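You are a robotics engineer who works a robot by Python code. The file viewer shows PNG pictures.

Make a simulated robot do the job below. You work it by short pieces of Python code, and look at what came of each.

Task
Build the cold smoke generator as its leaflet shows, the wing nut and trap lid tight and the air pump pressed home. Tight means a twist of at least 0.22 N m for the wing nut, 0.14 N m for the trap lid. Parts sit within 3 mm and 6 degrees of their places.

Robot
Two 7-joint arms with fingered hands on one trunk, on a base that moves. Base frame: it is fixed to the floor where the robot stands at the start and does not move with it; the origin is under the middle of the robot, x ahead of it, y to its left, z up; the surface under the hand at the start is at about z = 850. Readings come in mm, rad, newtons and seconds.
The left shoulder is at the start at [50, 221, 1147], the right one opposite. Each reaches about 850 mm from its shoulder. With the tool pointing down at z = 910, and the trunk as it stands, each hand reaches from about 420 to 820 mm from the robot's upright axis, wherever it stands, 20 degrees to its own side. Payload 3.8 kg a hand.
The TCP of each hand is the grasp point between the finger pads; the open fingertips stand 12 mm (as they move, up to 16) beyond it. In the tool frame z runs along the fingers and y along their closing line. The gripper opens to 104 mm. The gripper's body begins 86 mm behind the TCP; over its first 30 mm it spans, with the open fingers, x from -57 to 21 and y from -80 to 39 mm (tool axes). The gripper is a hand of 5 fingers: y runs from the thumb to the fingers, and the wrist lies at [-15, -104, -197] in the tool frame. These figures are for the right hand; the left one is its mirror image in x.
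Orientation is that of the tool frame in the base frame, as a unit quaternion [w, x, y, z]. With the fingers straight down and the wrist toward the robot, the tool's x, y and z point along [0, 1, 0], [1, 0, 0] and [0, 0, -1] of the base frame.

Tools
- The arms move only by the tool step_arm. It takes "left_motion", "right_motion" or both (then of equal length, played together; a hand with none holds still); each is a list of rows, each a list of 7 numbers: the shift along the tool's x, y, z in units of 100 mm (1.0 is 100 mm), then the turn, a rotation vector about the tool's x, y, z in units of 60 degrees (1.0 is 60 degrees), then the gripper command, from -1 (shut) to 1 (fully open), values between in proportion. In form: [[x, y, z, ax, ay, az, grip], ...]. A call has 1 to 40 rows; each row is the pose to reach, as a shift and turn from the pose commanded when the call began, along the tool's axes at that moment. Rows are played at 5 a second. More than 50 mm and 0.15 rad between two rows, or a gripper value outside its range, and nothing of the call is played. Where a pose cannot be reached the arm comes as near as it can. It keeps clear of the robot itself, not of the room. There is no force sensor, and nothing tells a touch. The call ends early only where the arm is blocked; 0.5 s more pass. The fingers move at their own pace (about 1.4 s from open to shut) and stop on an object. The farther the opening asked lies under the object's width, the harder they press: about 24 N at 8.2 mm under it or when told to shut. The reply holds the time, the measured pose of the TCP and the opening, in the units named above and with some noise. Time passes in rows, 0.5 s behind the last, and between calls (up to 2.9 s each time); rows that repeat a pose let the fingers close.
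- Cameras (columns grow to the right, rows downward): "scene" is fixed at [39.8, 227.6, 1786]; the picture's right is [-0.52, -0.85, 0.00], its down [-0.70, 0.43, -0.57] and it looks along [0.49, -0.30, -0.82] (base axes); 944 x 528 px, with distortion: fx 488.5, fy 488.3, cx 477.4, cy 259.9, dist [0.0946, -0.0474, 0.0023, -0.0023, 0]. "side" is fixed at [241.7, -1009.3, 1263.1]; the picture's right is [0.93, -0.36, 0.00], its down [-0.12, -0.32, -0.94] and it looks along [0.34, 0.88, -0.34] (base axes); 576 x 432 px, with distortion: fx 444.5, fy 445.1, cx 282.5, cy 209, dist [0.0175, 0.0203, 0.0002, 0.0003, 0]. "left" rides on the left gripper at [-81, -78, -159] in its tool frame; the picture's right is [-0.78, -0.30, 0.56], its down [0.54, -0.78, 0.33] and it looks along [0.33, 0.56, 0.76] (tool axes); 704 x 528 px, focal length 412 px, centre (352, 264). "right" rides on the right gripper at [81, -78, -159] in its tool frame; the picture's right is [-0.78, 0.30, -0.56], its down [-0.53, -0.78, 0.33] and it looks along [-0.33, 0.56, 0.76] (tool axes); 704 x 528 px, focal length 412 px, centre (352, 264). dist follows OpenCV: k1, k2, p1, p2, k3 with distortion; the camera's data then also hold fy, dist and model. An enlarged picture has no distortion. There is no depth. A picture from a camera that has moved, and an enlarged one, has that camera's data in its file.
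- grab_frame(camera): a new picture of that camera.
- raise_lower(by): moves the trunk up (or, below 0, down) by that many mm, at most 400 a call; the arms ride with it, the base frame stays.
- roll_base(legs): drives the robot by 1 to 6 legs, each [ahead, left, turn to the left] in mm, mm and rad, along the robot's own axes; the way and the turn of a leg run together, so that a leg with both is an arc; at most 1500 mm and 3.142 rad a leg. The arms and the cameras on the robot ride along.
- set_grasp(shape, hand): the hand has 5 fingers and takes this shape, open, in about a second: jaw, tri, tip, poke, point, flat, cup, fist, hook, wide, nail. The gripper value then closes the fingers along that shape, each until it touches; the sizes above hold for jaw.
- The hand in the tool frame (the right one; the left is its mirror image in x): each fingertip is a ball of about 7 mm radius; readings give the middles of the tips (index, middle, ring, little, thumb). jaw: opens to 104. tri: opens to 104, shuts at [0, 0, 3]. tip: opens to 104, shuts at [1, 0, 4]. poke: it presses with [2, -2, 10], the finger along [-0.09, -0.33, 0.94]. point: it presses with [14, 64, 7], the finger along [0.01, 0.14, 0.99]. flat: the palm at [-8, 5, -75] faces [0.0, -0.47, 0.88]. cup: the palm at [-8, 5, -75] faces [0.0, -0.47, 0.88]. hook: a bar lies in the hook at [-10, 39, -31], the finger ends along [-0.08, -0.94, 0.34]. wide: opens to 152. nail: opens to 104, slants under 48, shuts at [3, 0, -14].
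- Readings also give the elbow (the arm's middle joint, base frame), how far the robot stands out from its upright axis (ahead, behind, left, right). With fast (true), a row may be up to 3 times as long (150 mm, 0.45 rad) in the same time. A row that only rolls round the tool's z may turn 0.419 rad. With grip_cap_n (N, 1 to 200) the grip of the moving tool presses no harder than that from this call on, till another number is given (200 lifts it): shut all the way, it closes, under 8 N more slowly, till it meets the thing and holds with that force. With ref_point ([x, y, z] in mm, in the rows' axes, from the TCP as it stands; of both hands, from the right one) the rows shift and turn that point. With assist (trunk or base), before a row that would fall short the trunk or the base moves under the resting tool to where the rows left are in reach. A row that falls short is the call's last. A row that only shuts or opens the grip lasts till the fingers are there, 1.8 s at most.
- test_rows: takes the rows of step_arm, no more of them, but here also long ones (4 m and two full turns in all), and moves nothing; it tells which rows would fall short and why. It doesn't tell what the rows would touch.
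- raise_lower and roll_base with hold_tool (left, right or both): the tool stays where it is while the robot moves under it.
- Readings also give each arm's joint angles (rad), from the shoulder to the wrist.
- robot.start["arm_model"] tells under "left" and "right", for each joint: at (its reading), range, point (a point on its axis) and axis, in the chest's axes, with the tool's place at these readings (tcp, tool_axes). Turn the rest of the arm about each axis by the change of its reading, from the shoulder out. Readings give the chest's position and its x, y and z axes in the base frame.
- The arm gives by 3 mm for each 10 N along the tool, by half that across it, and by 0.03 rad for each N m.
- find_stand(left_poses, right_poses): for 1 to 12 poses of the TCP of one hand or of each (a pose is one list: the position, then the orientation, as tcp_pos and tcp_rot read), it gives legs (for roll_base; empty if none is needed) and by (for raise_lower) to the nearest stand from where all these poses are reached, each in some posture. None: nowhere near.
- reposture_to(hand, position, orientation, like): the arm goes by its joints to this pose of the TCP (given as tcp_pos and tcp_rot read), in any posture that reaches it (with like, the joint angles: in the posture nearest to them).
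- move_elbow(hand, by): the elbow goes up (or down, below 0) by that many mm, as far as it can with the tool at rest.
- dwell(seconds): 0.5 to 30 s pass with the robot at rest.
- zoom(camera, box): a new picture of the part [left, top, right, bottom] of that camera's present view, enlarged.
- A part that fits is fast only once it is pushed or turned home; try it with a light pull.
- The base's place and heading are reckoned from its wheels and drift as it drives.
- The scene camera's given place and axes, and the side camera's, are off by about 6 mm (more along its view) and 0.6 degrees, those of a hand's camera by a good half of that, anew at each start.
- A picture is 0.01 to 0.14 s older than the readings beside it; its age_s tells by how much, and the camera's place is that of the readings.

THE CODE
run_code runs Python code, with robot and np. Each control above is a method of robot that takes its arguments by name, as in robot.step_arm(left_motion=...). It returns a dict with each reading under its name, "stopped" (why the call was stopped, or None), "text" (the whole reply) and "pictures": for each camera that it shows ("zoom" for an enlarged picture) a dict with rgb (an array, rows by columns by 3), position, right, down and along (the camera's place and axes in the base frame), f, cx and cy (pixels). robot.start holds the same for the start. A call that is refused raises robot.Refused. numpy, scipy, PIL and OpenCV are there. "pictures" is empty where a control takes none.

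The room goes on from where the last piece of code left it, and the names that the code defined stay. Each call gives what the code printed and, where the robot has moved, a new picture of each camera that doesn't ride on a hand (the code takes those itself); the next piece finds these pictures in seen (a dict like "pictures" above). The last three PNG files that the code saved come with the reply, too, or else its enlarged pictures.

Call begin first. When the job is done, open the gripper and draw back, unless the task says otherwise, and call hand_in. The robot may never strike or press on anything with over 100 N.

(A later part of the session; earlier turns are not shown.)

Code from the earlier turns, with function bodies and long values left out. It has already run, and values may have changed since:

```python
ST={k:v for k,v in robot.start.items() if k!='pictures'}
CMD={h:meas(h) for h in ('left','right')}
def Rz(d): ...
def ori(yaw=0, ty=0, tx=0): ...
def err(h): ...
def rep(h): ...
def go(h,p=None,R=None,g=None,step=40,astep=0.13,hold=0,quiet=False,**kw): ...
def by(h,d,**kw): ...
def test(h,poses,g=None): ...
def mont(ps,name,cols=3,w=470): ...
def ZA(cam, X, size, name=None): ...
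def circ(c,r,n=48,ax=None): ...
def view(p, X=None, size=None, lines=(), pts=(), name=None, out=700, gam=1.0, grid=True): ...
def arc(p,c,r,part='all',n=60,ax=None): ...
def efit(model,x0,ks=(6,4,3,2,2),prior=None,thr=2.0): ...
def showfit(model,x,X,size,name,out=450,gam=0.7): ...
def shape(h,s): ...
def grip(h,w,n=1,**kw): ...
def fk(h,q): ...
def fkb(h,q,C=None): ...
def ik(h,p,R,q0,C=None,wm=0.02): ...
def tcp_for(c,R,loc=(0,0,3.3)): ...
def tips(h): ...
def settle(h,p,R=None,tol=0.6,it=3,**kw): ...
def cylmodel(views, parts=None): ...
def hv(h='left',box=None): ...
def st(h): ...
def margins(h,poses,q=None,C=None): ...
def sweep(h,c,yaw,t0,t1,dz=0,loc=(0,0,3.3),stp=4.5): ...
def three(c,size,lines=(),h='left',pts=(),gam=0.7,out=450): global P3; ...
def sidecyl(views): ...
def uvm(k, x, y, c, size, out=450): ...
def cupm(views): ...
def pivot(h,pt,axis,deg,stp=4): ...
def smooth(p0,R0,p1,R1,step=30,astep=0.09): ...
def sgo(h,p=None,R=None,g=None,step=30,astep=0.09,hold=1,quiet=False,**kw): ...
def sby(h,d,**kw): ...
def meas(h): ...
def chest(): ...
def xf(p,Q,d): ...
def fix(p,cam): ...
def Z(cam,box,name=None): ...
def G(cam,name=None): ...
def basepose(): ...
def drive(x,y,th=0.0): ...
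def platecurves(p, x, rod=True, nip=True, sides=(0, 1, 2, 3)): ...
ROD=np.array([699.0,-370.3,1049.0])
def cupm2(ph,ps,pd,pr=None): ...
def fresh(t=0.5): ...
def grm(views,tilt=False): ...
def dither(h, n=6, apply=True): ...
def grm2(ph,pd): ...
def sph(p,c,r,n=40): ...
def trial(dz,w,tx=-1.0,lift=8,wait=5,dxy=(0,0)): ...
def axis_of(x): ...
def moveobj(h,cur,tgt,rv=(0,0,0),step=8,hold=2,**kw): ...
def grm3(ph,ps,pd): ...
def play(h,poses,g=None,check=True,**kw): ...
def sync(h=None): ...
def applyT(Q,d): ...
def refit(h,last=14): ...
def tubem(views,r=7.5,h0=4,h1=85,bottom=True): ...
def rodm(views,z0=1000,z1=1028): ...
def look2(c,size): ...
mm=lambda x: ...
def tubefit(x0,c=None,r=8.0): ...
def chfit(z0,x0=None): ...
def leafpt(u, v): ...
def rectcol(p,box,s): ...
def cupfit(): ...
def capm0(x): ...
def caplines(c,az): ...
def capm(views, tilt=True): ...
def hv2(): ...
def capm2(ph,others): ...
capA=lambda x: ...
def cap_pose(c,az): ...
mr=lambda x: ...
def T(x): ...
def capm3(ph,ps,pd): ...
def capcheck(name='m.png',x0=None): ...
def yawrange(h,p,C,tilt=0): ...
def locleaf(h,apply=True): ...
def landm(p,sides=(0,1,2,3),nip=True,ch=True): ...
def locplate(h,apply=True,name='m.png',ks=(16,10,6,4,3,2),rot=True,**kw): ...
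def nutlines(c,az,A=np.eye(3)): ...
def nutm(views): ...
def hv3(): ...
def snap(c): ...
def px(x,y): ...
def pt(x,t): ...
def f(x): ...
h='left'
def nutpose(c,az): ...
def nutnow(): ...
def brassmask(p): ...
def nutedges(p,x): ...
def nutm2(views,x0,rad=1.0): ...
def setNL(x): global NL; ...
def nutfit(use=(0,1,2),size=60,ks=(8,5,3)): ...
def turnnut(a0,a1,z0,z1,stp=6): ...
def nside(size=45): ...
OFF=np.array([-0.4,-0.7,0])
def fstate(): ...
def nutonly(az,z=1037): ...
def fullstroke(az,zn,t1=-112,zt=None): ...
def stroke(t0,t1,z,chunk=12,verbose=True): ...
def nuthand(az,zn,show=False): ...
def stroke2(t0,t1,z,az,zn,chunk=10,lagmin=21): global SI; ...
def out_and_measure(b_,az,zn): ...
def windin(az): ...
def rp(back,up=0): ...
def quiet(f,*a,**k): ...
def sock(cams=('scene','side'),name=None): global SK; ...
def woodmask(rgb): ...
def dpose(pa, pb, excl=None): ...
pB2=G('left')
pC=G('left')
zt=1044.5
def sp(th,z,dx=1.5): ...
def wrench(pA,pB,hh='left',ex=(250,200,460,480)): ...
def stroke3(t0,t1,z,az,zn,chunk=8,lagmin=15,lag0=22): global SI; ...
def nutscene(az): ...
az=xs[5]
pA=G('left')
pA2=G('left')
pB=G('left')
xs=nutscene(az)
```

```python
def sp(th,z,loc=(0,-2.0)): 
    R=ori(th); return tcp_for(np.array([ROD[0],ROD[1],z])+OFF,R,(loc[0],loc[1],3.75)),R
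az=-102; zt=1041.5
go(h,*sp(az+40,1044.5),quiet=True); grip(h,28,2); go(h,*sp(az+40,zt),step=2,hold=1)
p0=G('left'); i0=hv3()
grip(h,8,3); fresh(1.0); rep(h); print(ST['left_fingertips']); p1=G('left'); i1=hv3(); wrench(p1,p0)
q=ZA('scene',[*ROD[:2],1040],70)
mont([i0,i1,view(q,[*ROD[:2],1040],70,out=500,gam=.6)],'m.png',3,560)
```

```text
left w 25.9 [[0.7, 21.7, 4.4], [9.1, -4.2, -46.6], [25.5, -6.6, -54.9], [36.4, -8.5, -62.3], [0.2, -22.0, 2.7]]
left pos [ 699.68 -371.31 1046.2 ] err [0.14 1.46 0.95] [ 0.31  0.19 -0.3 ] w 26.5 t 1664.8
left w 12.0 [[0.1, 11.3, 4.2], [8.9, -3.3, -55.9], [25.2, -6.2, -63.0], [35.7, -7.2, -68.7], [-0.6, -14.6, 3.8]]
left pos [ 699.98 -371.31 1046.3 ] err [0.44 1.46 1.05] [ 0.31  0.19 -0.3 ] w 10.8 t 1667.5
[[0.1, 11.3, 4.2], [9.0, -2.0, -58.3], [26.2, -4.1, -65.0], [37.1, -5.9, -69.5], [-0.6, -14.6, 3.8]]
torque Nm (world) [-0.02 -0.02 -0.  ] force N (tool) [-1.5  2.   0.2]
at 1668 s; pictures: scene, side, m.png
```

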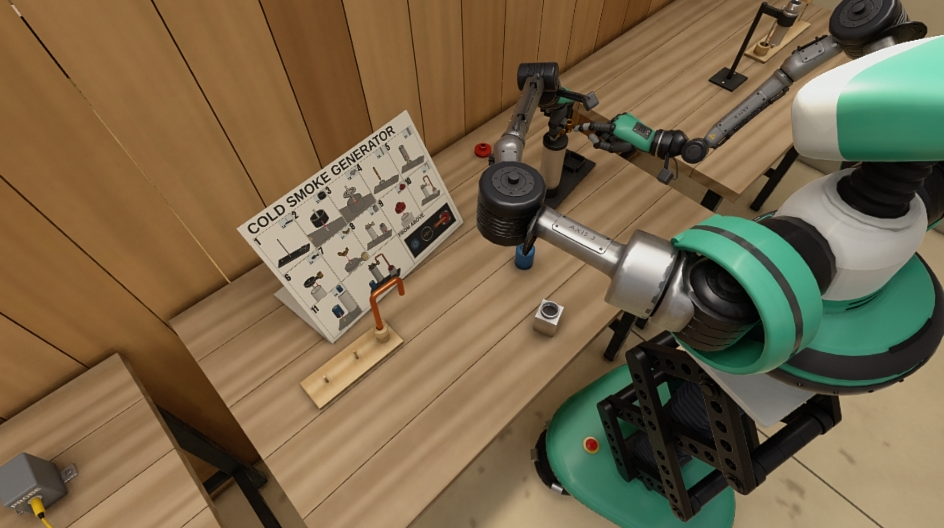

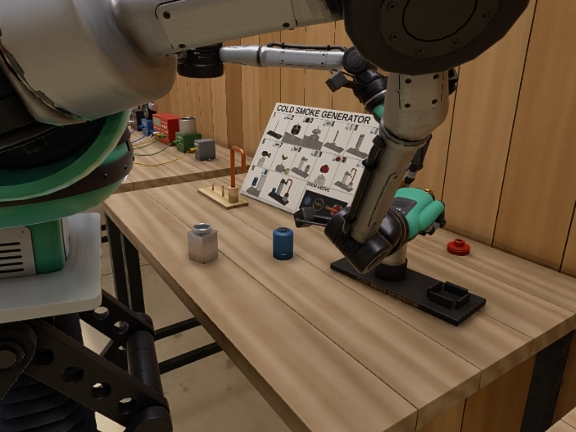

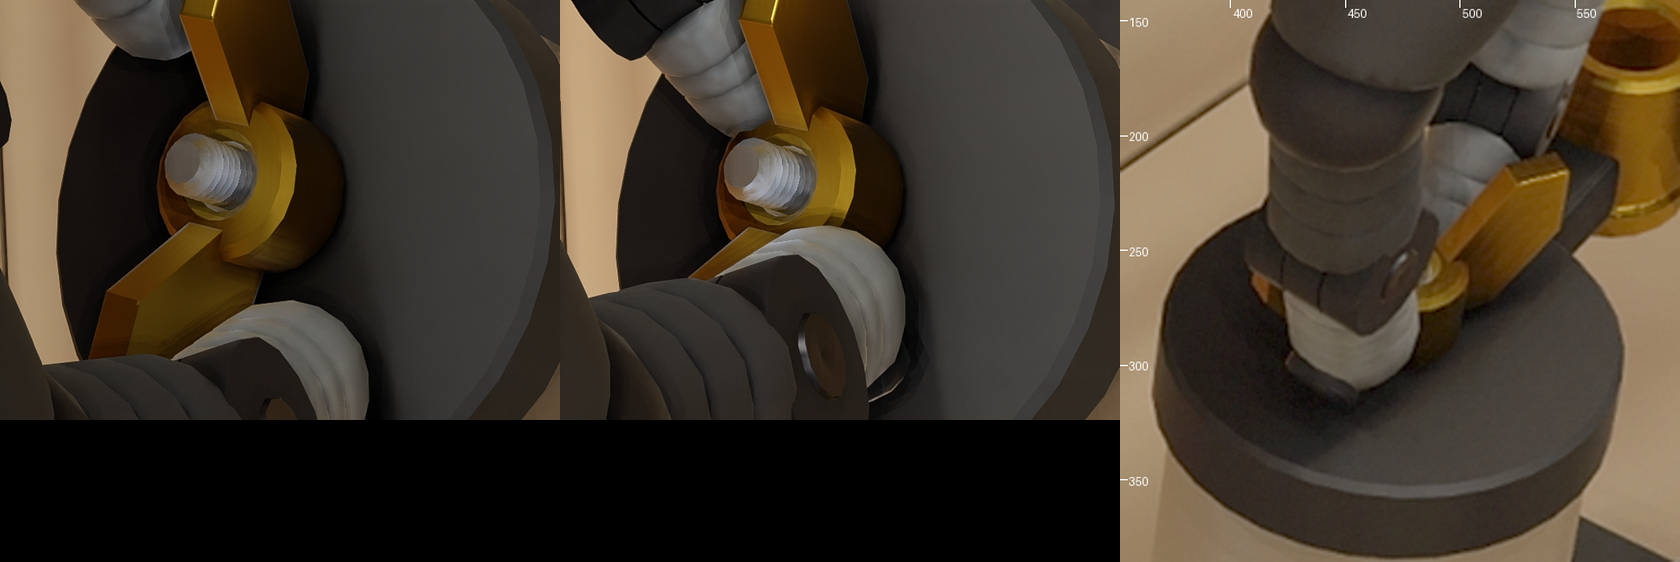

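```python
th=az+40; SI=[]
for i in range(5):
    th-=5
    play(h,[sp(th+2.5,zt),sp(th,zt),sp(th,zt)],check=False); f=fstate()
    xx,im=nuthand(az,1033.1); SI.append(im); az=xx[5]
    print(round(th,1),'az',round(az,1),'lag',round(th-az,1),np.round(f,1))
    if f[12]>0.55 or th-az<16: break
mont(SI,'m2.png',5,360)
```

```text
-67 az -101.7 lag 34.7 [ 13.1   0.1  11.3   4.2  -0.4 -15.    1.7   0.3   1.4   0.4   0.1   0.1  -0.2]
-72 az -103.0 lag 31.0 [ 11.5   0.1  11.3   4.2  -2.2 -13.8   1.7   1.    2.    0.3  -0.1  -0.1   0.1]
-77 az -103.4 lag 26.4 [  9.9   0.1  11.3   4.2  -3.5 -13.4   3.1   1.5   2.1   0.7   0.   -0.1   0.1]
-82 az -104.5 lag 22.5 [  9.9  -0.9  11.    5.1  -4.8 -13.5   2.7   2.8   1.9   0.2  -0.6  -0.   -0. ]
-87 az -102.0 lag 15.0 [  7.4  -0.9   8.1   3.4  -3.7 -12.    2.3   2.5   1.1   2.3  -0.2  -0.5   0.1]
at 1673 s; pictures: scene, side, m2.png
```

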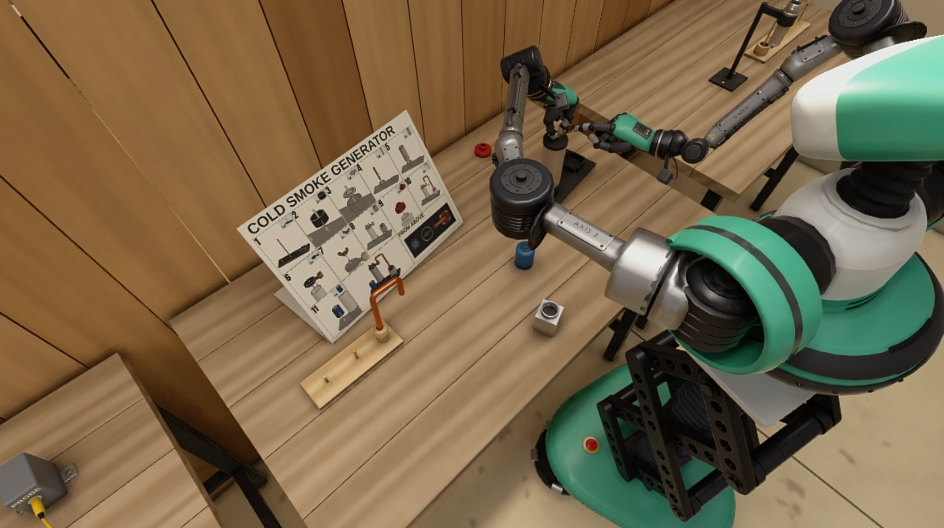

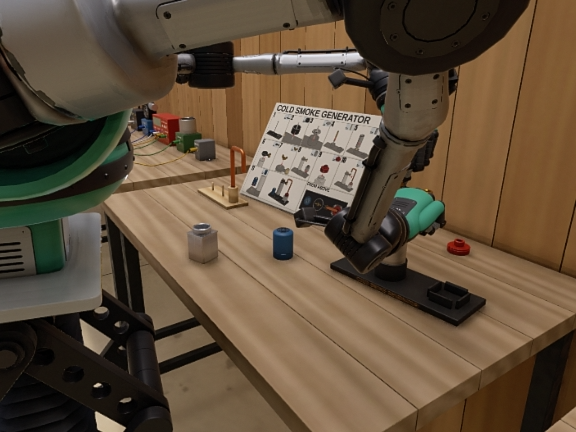

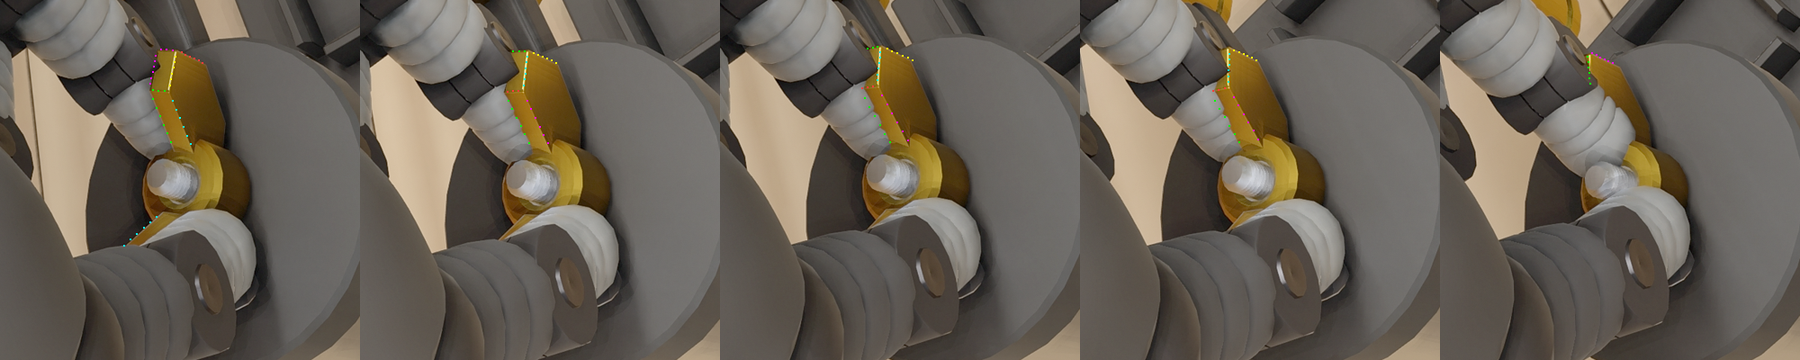

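```python
grip(h,44,2); go(h,*sp(-87,1050),step=4,quiet=True); go(h,*sp(-100,1095),step=12)
xs=nutscene(-102); a,ims=sock(('scene',))
shape(h,'poke'); print(ST['left_fingertips'])
tipL=np.array(ST['left_fingertips'])[0]
azn=xs[5]; wd=Rz(azn)[:,0]; wn=Rz(azn+90)[:,0]; Rk=ori(azn)
def pk(d,z=1047,u=15): return tcp_for(np.array([699.1,-370.45,z])+wd*u+wn*(9.3-d)+[-1.2,-1.2,0],Rk,tipL),Rk
print(test(h,[pk(-5,1080),pk(-5),pk(8)]))
go(h,*pk(-5,1072),step=10,hold=1)
tp=tips(h)[0]; mont(three([*ROD[:2],1055],90,lines=[circ(tp,7.3)],out=600),'m.png',3,600)
```

```text
left w 42.0 [[-0.2, 29.1, 3.9], [9.3, -4.1, -46.7], [25.3, -7.4, -55.7], [36.7, -7.7, -62.2], [-0.6, -29.6, 3.2]]
left pos [ 697.28 -371.01 1099.  ] err [-0.97  1.96  0.25] [-0.46  0.04 -0.17] w 42.0 t 1676.8
nut [ 698.96 -370.57 1033.29   -0.93   -0.17 -109.04]
socket [ 719.05 -421.94] az -68.68 r 55.43
[[-1.9, 5.8, 4.5], [8.9, -4.1, -45.2], [25.3, -6.8, -52.3], [38.0, -8.8, -57.1], [-10.5, -0.2, -39.2]]
every row is in reach
left fingertips at the last pose, as now bent (base frame): [[695.0, -384.0, 1047.0], [708.0, -380.0, 1097.0], [724.0, -382.0, 1105.0], [737.0, -384.0, 1109.0], [689.0, -377.0, 1091.0]]
left pos [ 711.19 -383.9  1075.9 ] err [ 0.98  1.73 -0.6 ] [-0.11  0.02 -0.14] w 0.0 t 1679.5
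at 1679 s; pictures: scene, side, m.png
```

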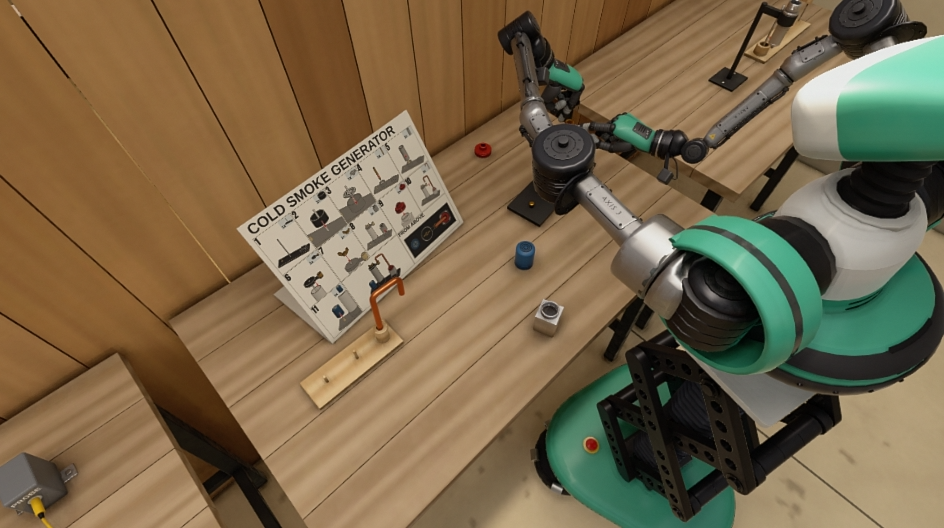

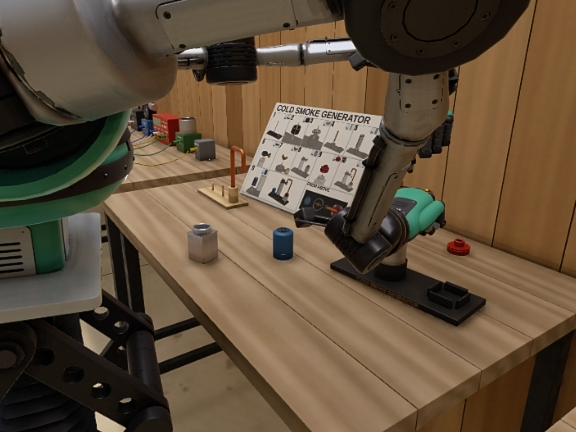

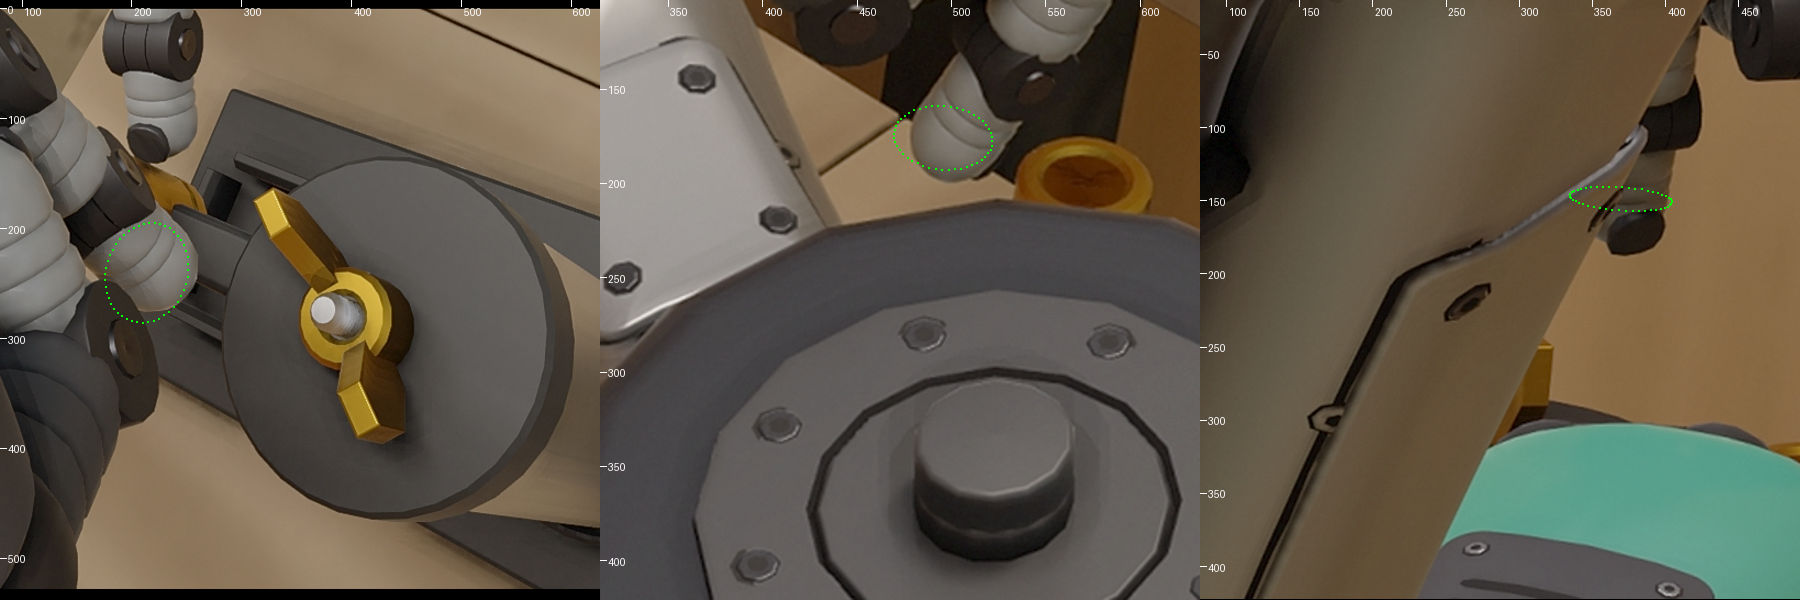

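```python
xx,im=nuthand(-104,1033.1); print(xx); xx2,im2=nuthand(-109,1033.1); print(xx2); mont([im,im2],'m.png',2,500)
```

```text
[ 698.13 -367.99 1035.51    0.16   -0.16 -107.97]
[ 698.52 -368.71 1033.79   -0.     -0.15 -108.21]
at 1679 s; pictures: m.png
```

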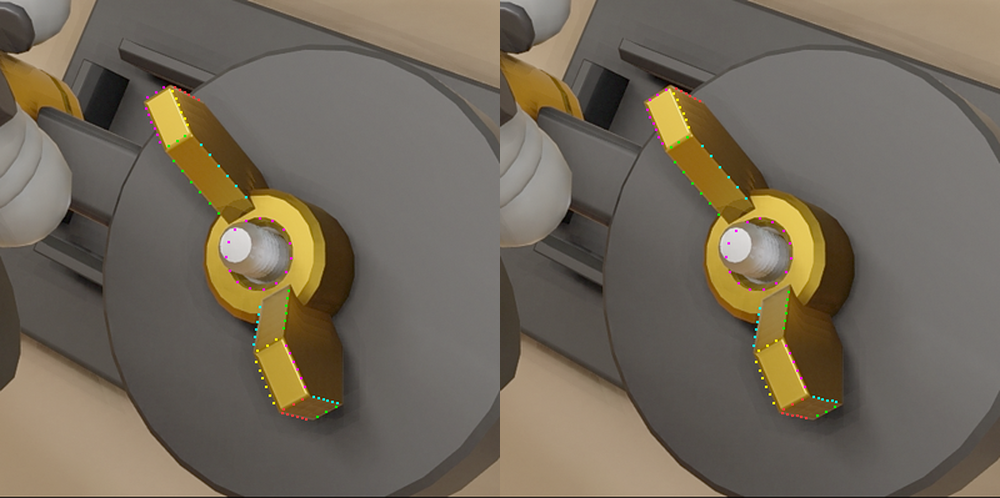

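```python
azn=-108.2; wd=Rz(azn)[:,0]; wn=Rz(azn+90)[:,0]
go(h,*pk(-4,1072),quiet=True); go(h,*pk(-4),step=6,hold=2); pp=G('left'); cum=np.zeros(6); e0=err(h)[0]; SI=[]; dprev=-4
for d in (-2,0,2,4,5.5,7,8.5):
    go(h,*pk(d),step=1,hold=2,quiet=True); pn=G('left'); dd=dpose(pn,pp,(230,200,480,480)); r=np.array(pp['position'])-meas(h)[0]; dd[3:]-=np.cross(np.radians(dd[:3]),r); cum+=dd; pp=pn
    give=(d+4)+cum[3:]@wn
    xx,im=nuthand(azn,1033.1); SI.append(im); azn_=xx[5]
    print(d,'give cam',round(give,2),'give read',round((err(h)[0]-e0)@wn,2),'F',round(give*6.67,1),'az',round(azn_,1),'tip',ST['left_fingertips'][0],'cum',cum.round(2))
    if give>3.6: break
mont(SI,'m2.png',4,400)
```

```text
left pos [ 709.39 -383.6  1051.3 ] err [-0.15  1.59 -0.2 ] [ 0.09 -0.13 -0.03] w 0.0 t 1681.4
-2 give cam 1.18 give read 1.37 F 7.8 az -108.2 tip [-2.0, -0.4, 3.3] cum [ 0.02 -0.02 -0.03 -0.64  0.69  0.04]
0 give cam 0.82 give read 1.06 F 5.5 az -108.4 tip [-2.6, 0.7, 3.5] cum [ 0.   -0.08 -0.05 -2.8   1.67 -0.28]
2 give cam 0.22 give read 0.28 F 1.5 az -107.7 tip [-1.7, -1.3, 1.6] cum [ 0.02 -0.1  -0.05 -5.11  2.96 -0.04]
4 give cam 0.47 give read 1.77 F 3.1 az -107.5 tip [-2.0, 1.1, 3.6] cum [-0.03 -0.19 -0.06 -6.83  3.34 -0.44]
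5.5 give cam 1.38 give read 3.33 F 9.2 az -108.4 tip [-2.0, -0.3, 3.1] cum [-0.1  -0.26  0.02 -7.24  3.99  0.1 ]
7 give cam 2.58 give read 2.59 F 17.2 az -109.0 tip [-2.0, -0.3, 3.1] cum [-0.1  -0.29  0.07 -7.24  4.94  0.43]
8.5 give cam 2.75 give read 3.9 F 18.3 az -113.6 tip [-2.0, -0.3, 3.1] cum [-0.04 -0.16 -0.2  -9.06  3.67  0.69]
at 1690 s; pictures: scene, side, m2.png
```

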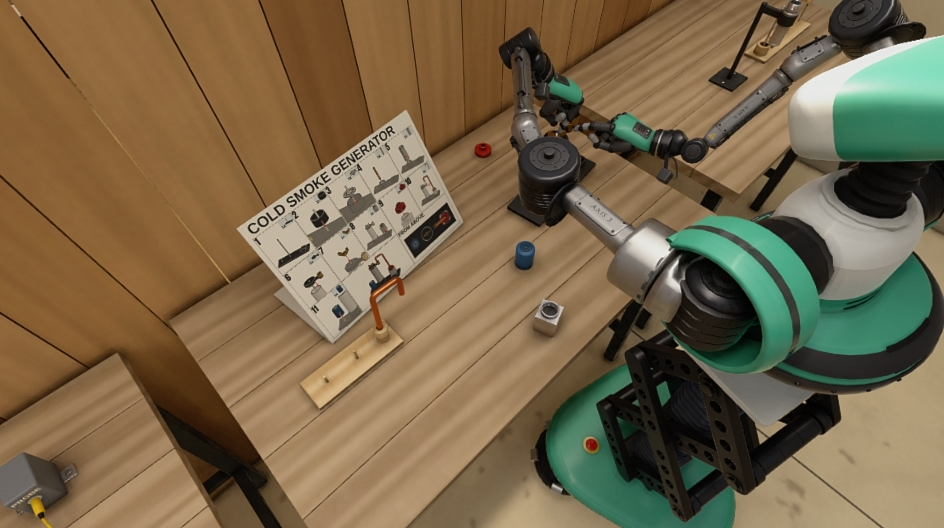

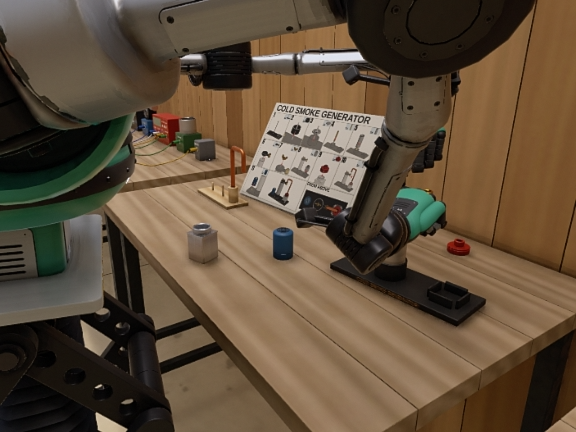

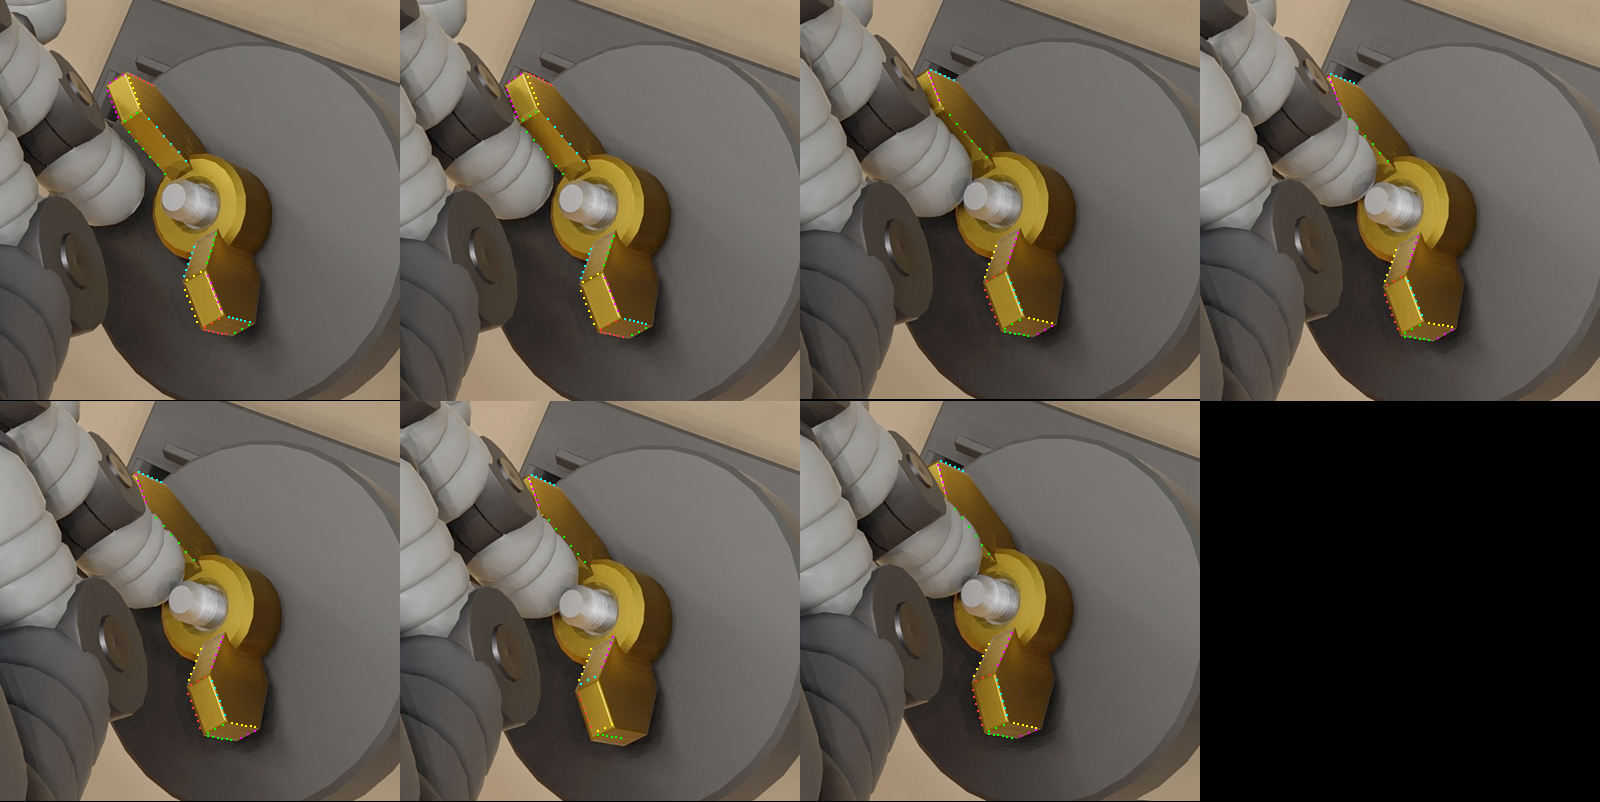

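```python
go(h,*pk(-2),step=3,hold=1,quiet=True)
tipL=np.array([-2,-0.3,3.1]); xx,im=nuthand(-113,1033.1); azn=xx[5]; print(xx)
def pk(a,d=0,z=1047,u=14.5):
    # a: angle of the wing that the tip would just touch; d: travel beyond touch
    return tcp_for(np.array([699.1,-370.45,z])+Rz(a)[:,0]*u+Rz(a+90)[:,0]*(9.3-d)+[-1.2,-1.2,0],Rk,tipL),Rk
go(h,*pk(azn,-2),step=3,hold=2); pp=G('left'); cum=np.zeros(6); e0=err(h)[0]; SI=[]; c0=CMD[h][0].copy(); d=-2
for i in range(9):
    d=min(d+(2.5 if d<3 else 1.5),11)
    go(h,*pk(azn,d),step=1,hold=2,quiet=True); pn=G('left'); dd=dpose(pn,pp,(230,200,480,480)); r=np.array(pp['position'])-meas(h)[0]; dd[3:]-=np.cross(np.radians(dd[:3]),r); cum+=dd; pp=pn
    wn=Rz(azn+90)[:,0]; give=(cum[3:]-(CMD[h][0]-c0))@wn
    xx,im=nuthand(azn,1033.1); SI.append(im); da=azn-xx[5]
    print(round(d,1),'give cam',round(give,2),'give read',round((err(h)[0]-e0)@wn,2),'F',round(give*6.67,1),'az',round(xx[5],1),'tip',ST['left_fingertips'][0])
    if 0.7<da<12: azn-=da; d-=np.radians(da)*14.5
    if give>3.8: break
mont(SI,'m2.png',5,360)
```

```text
[ 697.98 -368.72 1035.01    0.45    1.58 -107.44]
left pos [ 706.29 -387.9  1050.8 ] err [0.16 1.9  0.7 ] [ 0.02  0.11 -0.26] w 0.0 t 1692.4
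0.5 give cam 0.29 give read 0.54 F 2.0 az -113.3 tip [-3.3, 0.2, 2.9]
1.5 give cam 0.46 give read 0.38 F 3.1 az -114.0 tip [-2.6, 0.9, 3.3]
3.8 give cam 1.86 give read 2.25 F 12.4 az -122.2 tip [-2.6, 0.9, 3.3]
4.3 give cam 1.97 give read 4.04 F 13.1 az -123.5 tip [-2.2, 0.1, 2.7]
5.4 give cam 1.2 give read 2.29 F 8.0 az -126.0 tip [-2.3, 0.3, 3.3]
6.3 give cam 2.1 give read 3.66 F 14.0 az -126.0 tip [-1.9, -0.7, 1.9]
7.8 give cam 1.58 give read 4.04 F 10.5 az -122.9 tip [-2.6, 0.7, 3.0]
9.3 give cam 1.98 give read 4.66 F 13.2 az -126.1 tip [-2.6, 0.7, 3.0]
10.8 give cam 1.34 give read 3.86 F 8.9 az -130.9 tip [-1.9, 2.7, 3.7]
at 1703 s; pictures: scene, side, m2.png
```

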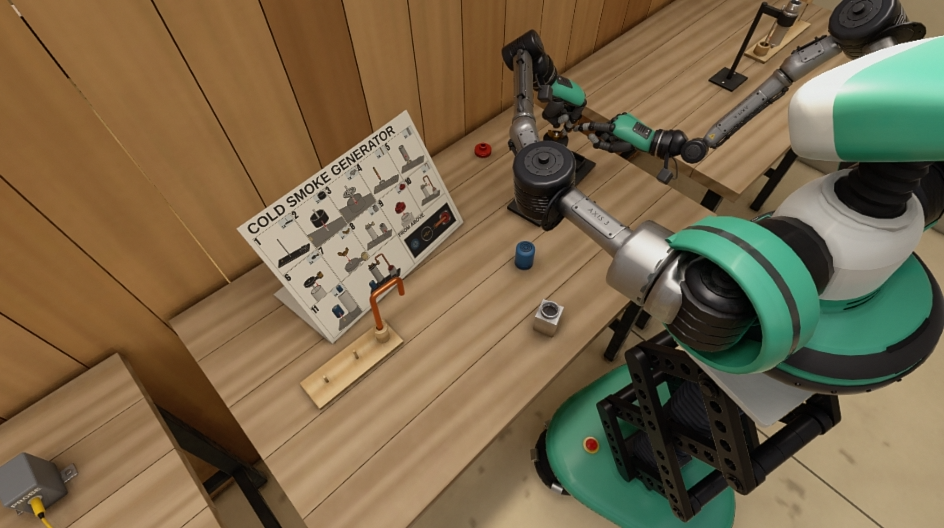

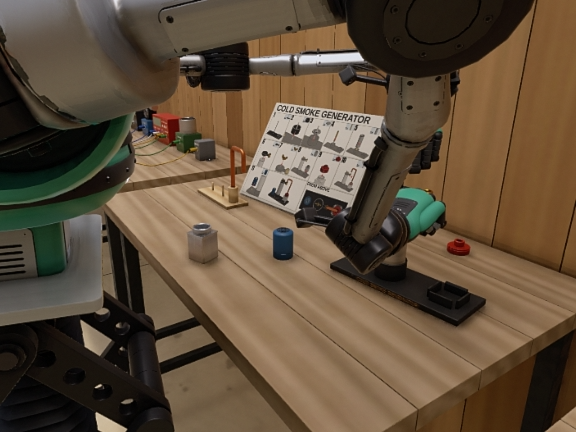

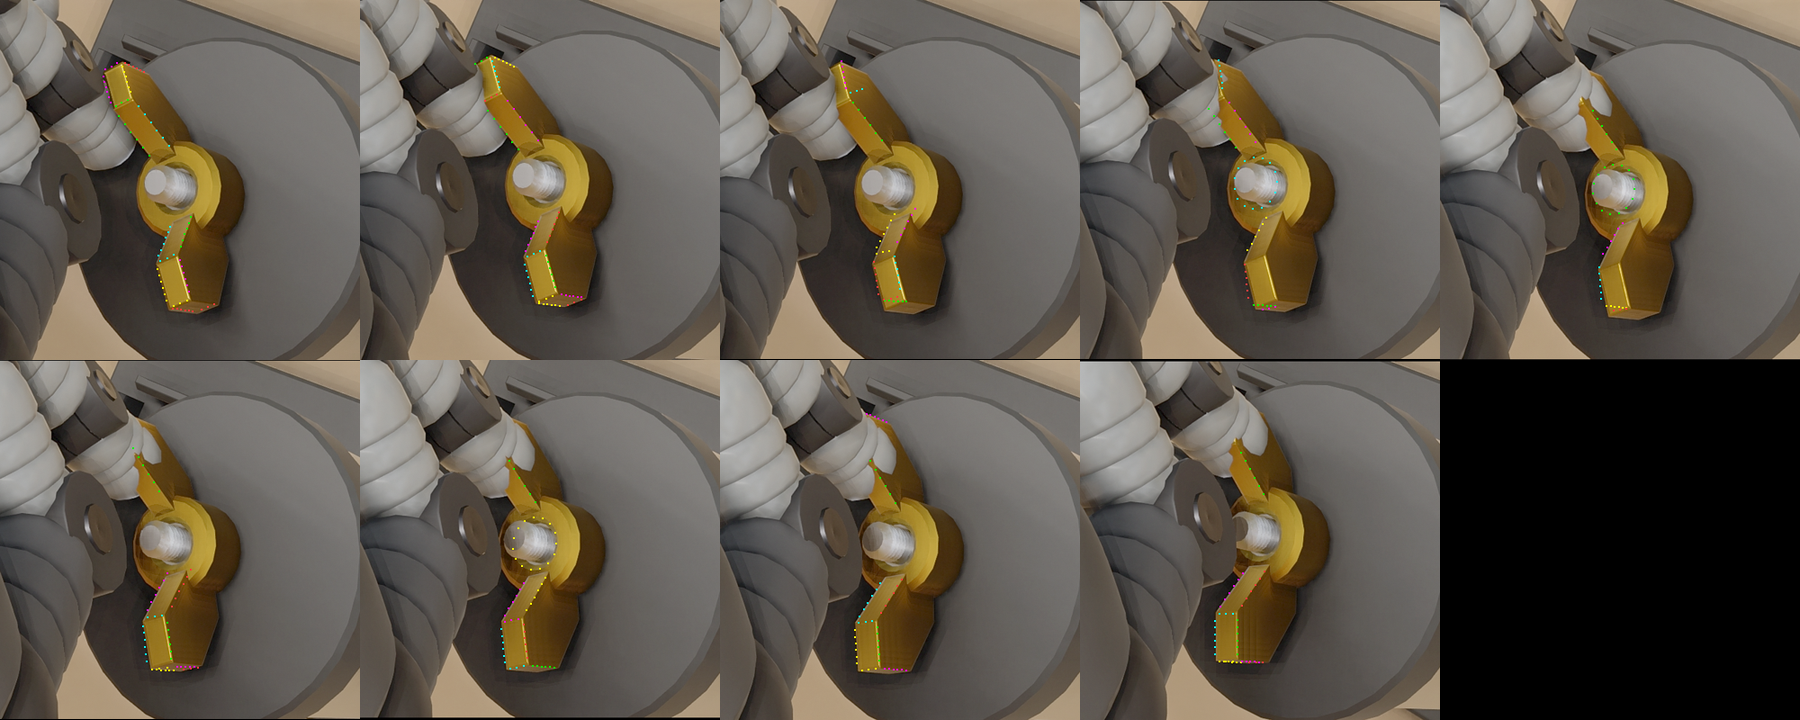

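```python
def capin(q,ref,x0=None):
    q=dict(q)
    for k in ('position','right','down','along'): q[k]=ref[k]
    def m(x): 
        c=np.array(x[:3]); return [(q,arc(q,c-[0,0,0.9],28.6,(150,290),n=40)),(q,arc(q,c,27.7,(-70,60),n=30))]
    x=quiet(efit,m,[698.3,-369,1032.8] if x0 is None else x0,ks=(20,14,9,6,4,3,2)); return x,showfit(m,x,x,80,None,out=500,gam=.6)[0]
box=[270,230,510,410+50]; box=[250,240,530,450]
fresh(1.0); qA=Z('left',box); cA=CMD[h][0].copy(); eA=err(h)[0]
wn=Rz(-128+90)[:,0]
go(h,cA+wn*16,step=3,hold=3); qB=Z('left',box); cB=CMD[h][0].copy(); eB=err(h)[0]
xB,iB=capin(qB,qB); xA,iA=capin(qA,qB,xB+wn*13)
act=xA-xB; print('cmd',cB-cA,'actual',act,'give',(cB-cA)-act,'along n',((cB-cA)-act)@wn,'reading',(eA-eB)@wn)
xx,im=nuthand(-131,1033.0); print(xx)
mont([iA,iB,im],'m.png',3,500)
```

```text
left pos [ 701.99 -391.51 1049.1 ] err [-0.57  1.78 -1.  ] [ 0.13  0.09 -0.26] w 0.0 t 1705.9
cmd [12.61 -9.85  0.  ] actual [ 8.97 -6.61 -0.73] give [ 3.63 -3.24  0.73] along n 4.860697153381035 reading 3.201354402286057
[ 699.51 -369.7  1035.61    0.04   -0.03 -129.87]
at 1706 s; pictures: scene, side, m.png
```

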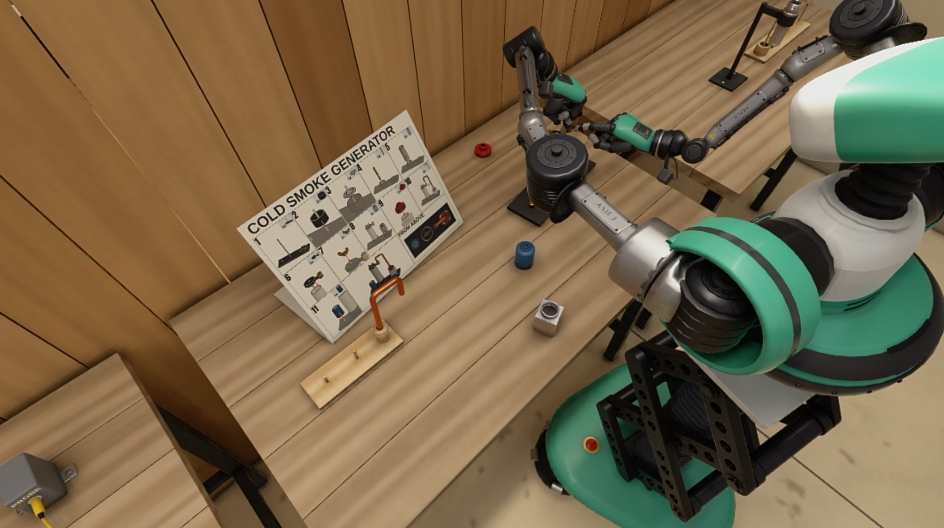

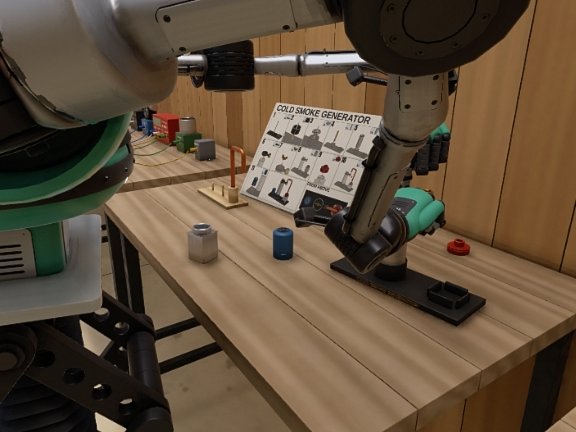

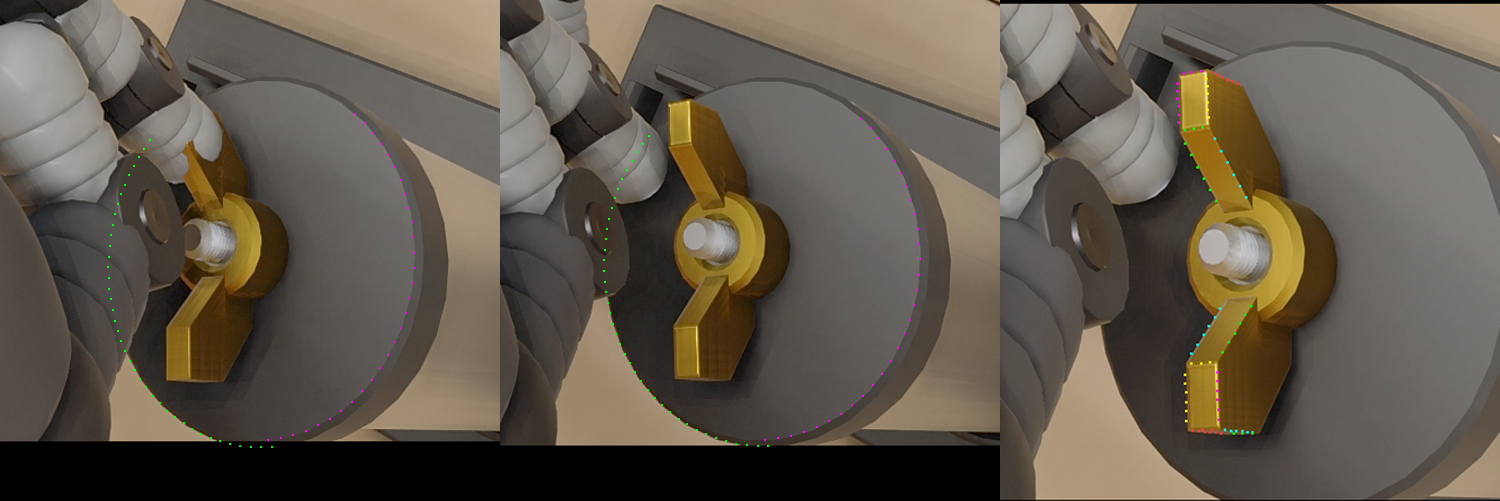

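```python
azn=-130; Rk=ori(-113)
print(test(h,[pk(azn,-3,u=15.5),pk(azn-15,10,u=15.5)]))
go(h,*pk(azn,-3,u=15.5),step=3,hold=2); e0=err(h)[0]; SI=[]
for a_,d in ((0,2),(2,5),(5,6.5),(8,7.5),(11,8),(14,8.5)):
    go(h,*pk(azn-a_,d,u=15.5),step=1,hold=3,quiet=True); wn=Rz(azn-a_+90)[:,0]; g_=(err(h)[0]-e0)@wn
    SI.append(Z('left',[290,270,470,405])); print(a_,d,'give',round(g_,2),ST['left_fingertips'][0])
    if g_>5: break
fresh(1.0); go(h,CMD[h][0]+wn*15,step=3,hold=2)
xx,im=nuthand(-138,1033.0); print(xx); xx,im=nuthand(xx[5],1033.0); print(xx)
mont(SI+[im],'m2.png',4,420)
```

```text
every row is in reach
left fingertips at the last pose, as now bent (base frame): [[686.0, -378.0, 1048.0], [697.0, -379.0, 1098.0], [713.0, -383.0, 1106.0], [725.0, -386.0, 1113.0], [683.0, -374.0, 1092.0]]
left pos [ 698.99 -391.71 1050.  ] err [-0.09  0.78 -0.1 ] [ 0.    0.   -0.38] w 0.0 t 1706.8
0 2 give 1.05 [-1.9, 1.5, 2.7]
2 5 give 3.29 [-1.9, 1.5, 2.7]
5 6.5 give 3.66 [-1.9, 1.0, 2.6]
8 7.5 give 3.83 [-1.6, 0.9, 2.8]
11 8 give 4.81 [-1.6, 0.9, 2.8]
14 8.5 give 3.79 [-2.0, -1.3, 2.8]
left pos [ 696.8  -393.41 1050.5 ] err [0.42 1.19 0.4 ] [ 0.02  0.11 -0.38] w 0.0 t 1718.4
[ 700.01 -369.23 1035.86   -0.02   -0.05 -141.52]
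[ 700.03 -369.26 1035.83   -0.07   -0.09 -141.52]
at 1718 s; pictures: scene, side, m2.png
```

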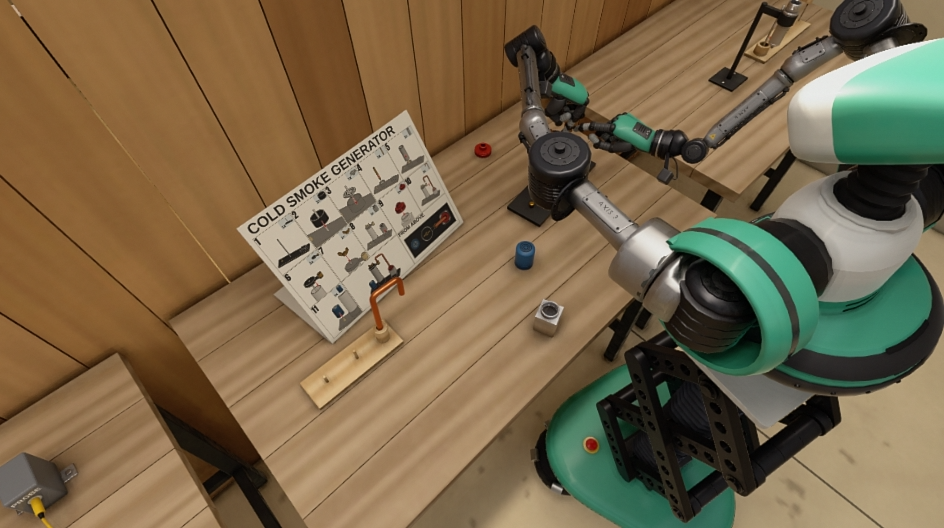

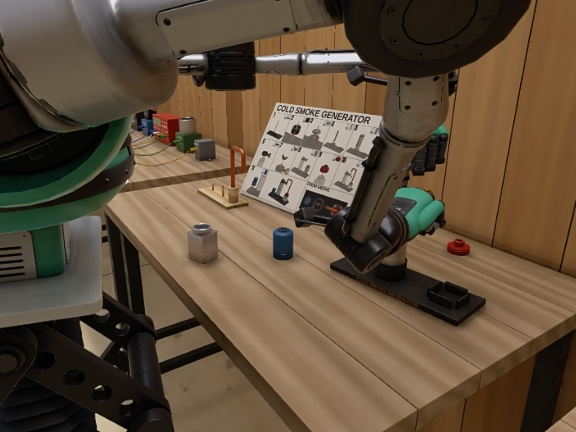

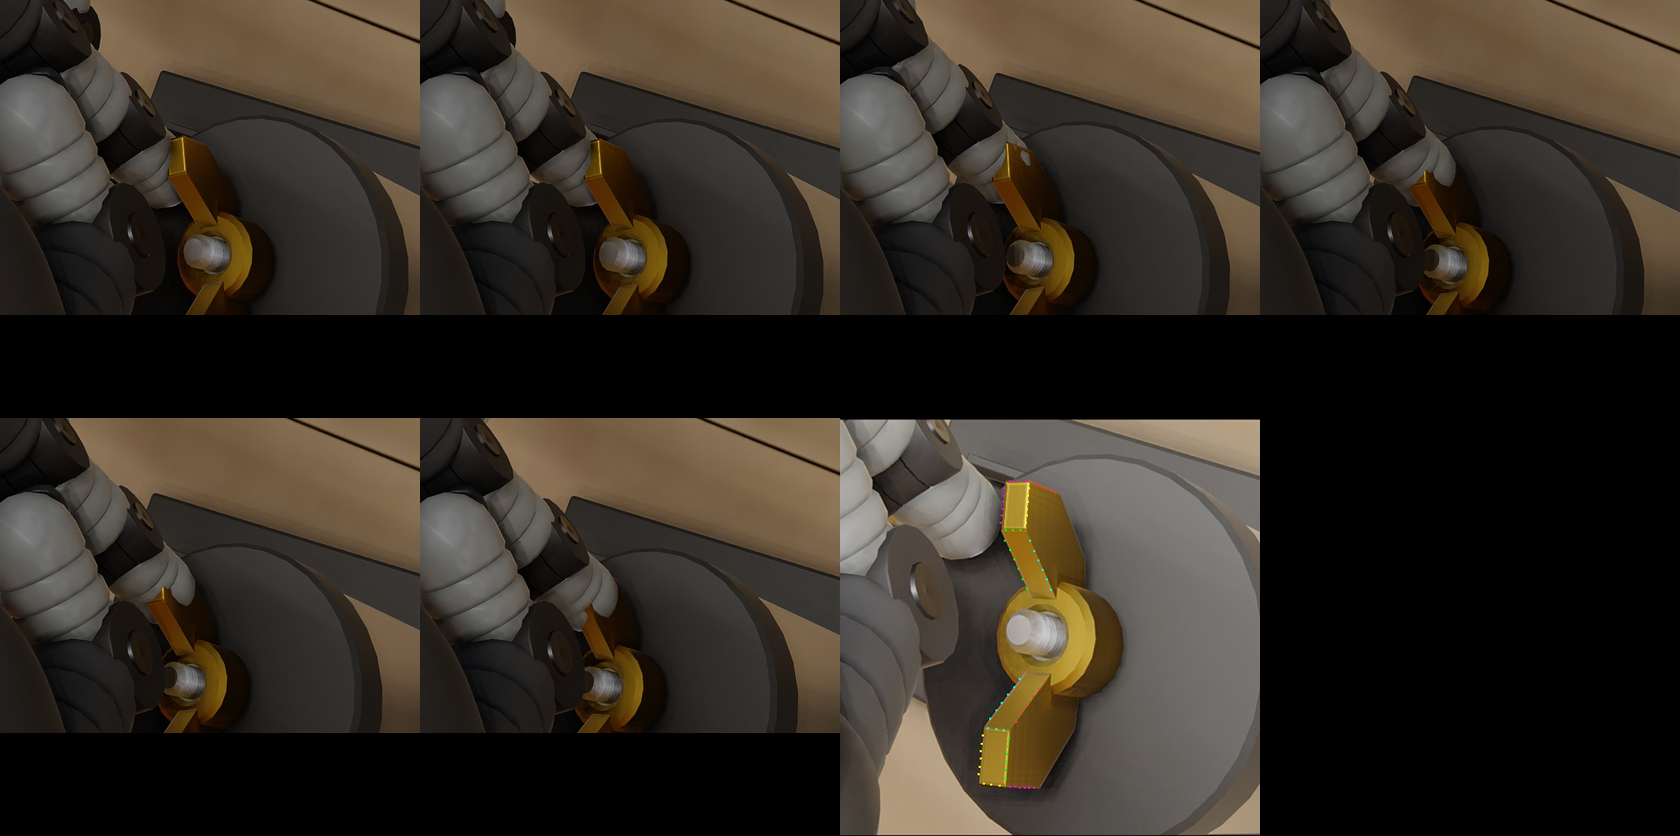

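```python
by(h,[0,0,60],step=12,quiet=True)
go('right',*rp(25,2),step=6,quiet=True); sgo('right',*rp(90,90),step=30,quiet=True)
sgo('right',[560,-745,1368],ori(20),step=40,astep=.12); shape('right','jaw')
sgo(h,[600,-250,1250],ori(-30),step=40,astep=.12); shape(h,'jaw'); print(ST['left_elbow'])
xc,ims2=capcheck(None)
x,ims=nutonly(-141.5,1033.0)
mont(ims+ims2,'m.png',4,450)
```

```text
right pos [ 558.87 -745.12 1369.6 ] err [-1.13 -0.12  1.6 ] [ 0.2   0.28 -0.  ] w 0.0 t 1726.6
left pos [ 600.88 -248.99 1251.  ] err [0.88 1.01 1.  ] [-0.2  -0.11 -0.37] w 0.0 t 1732.0
[316.2, 51.4, 1327.9]
fit [ 698.49 -369.89 1032.65  719.08 -421.7  1041.71] med res 0.36 n 152
socket az -68.66644876678869 r 55.18240876958962 plate az -68.65013355585442
fit [ 698.88 -370.33 1033.08   -0.31   -0.24 -141.32] med res 0.39 n 196
fit [ 698.88 -370.36 1033.11   -0.38   -0.3  -141.28] med res 0.27 n 171
at 1733 s; pictures: scene, side, m.png
```

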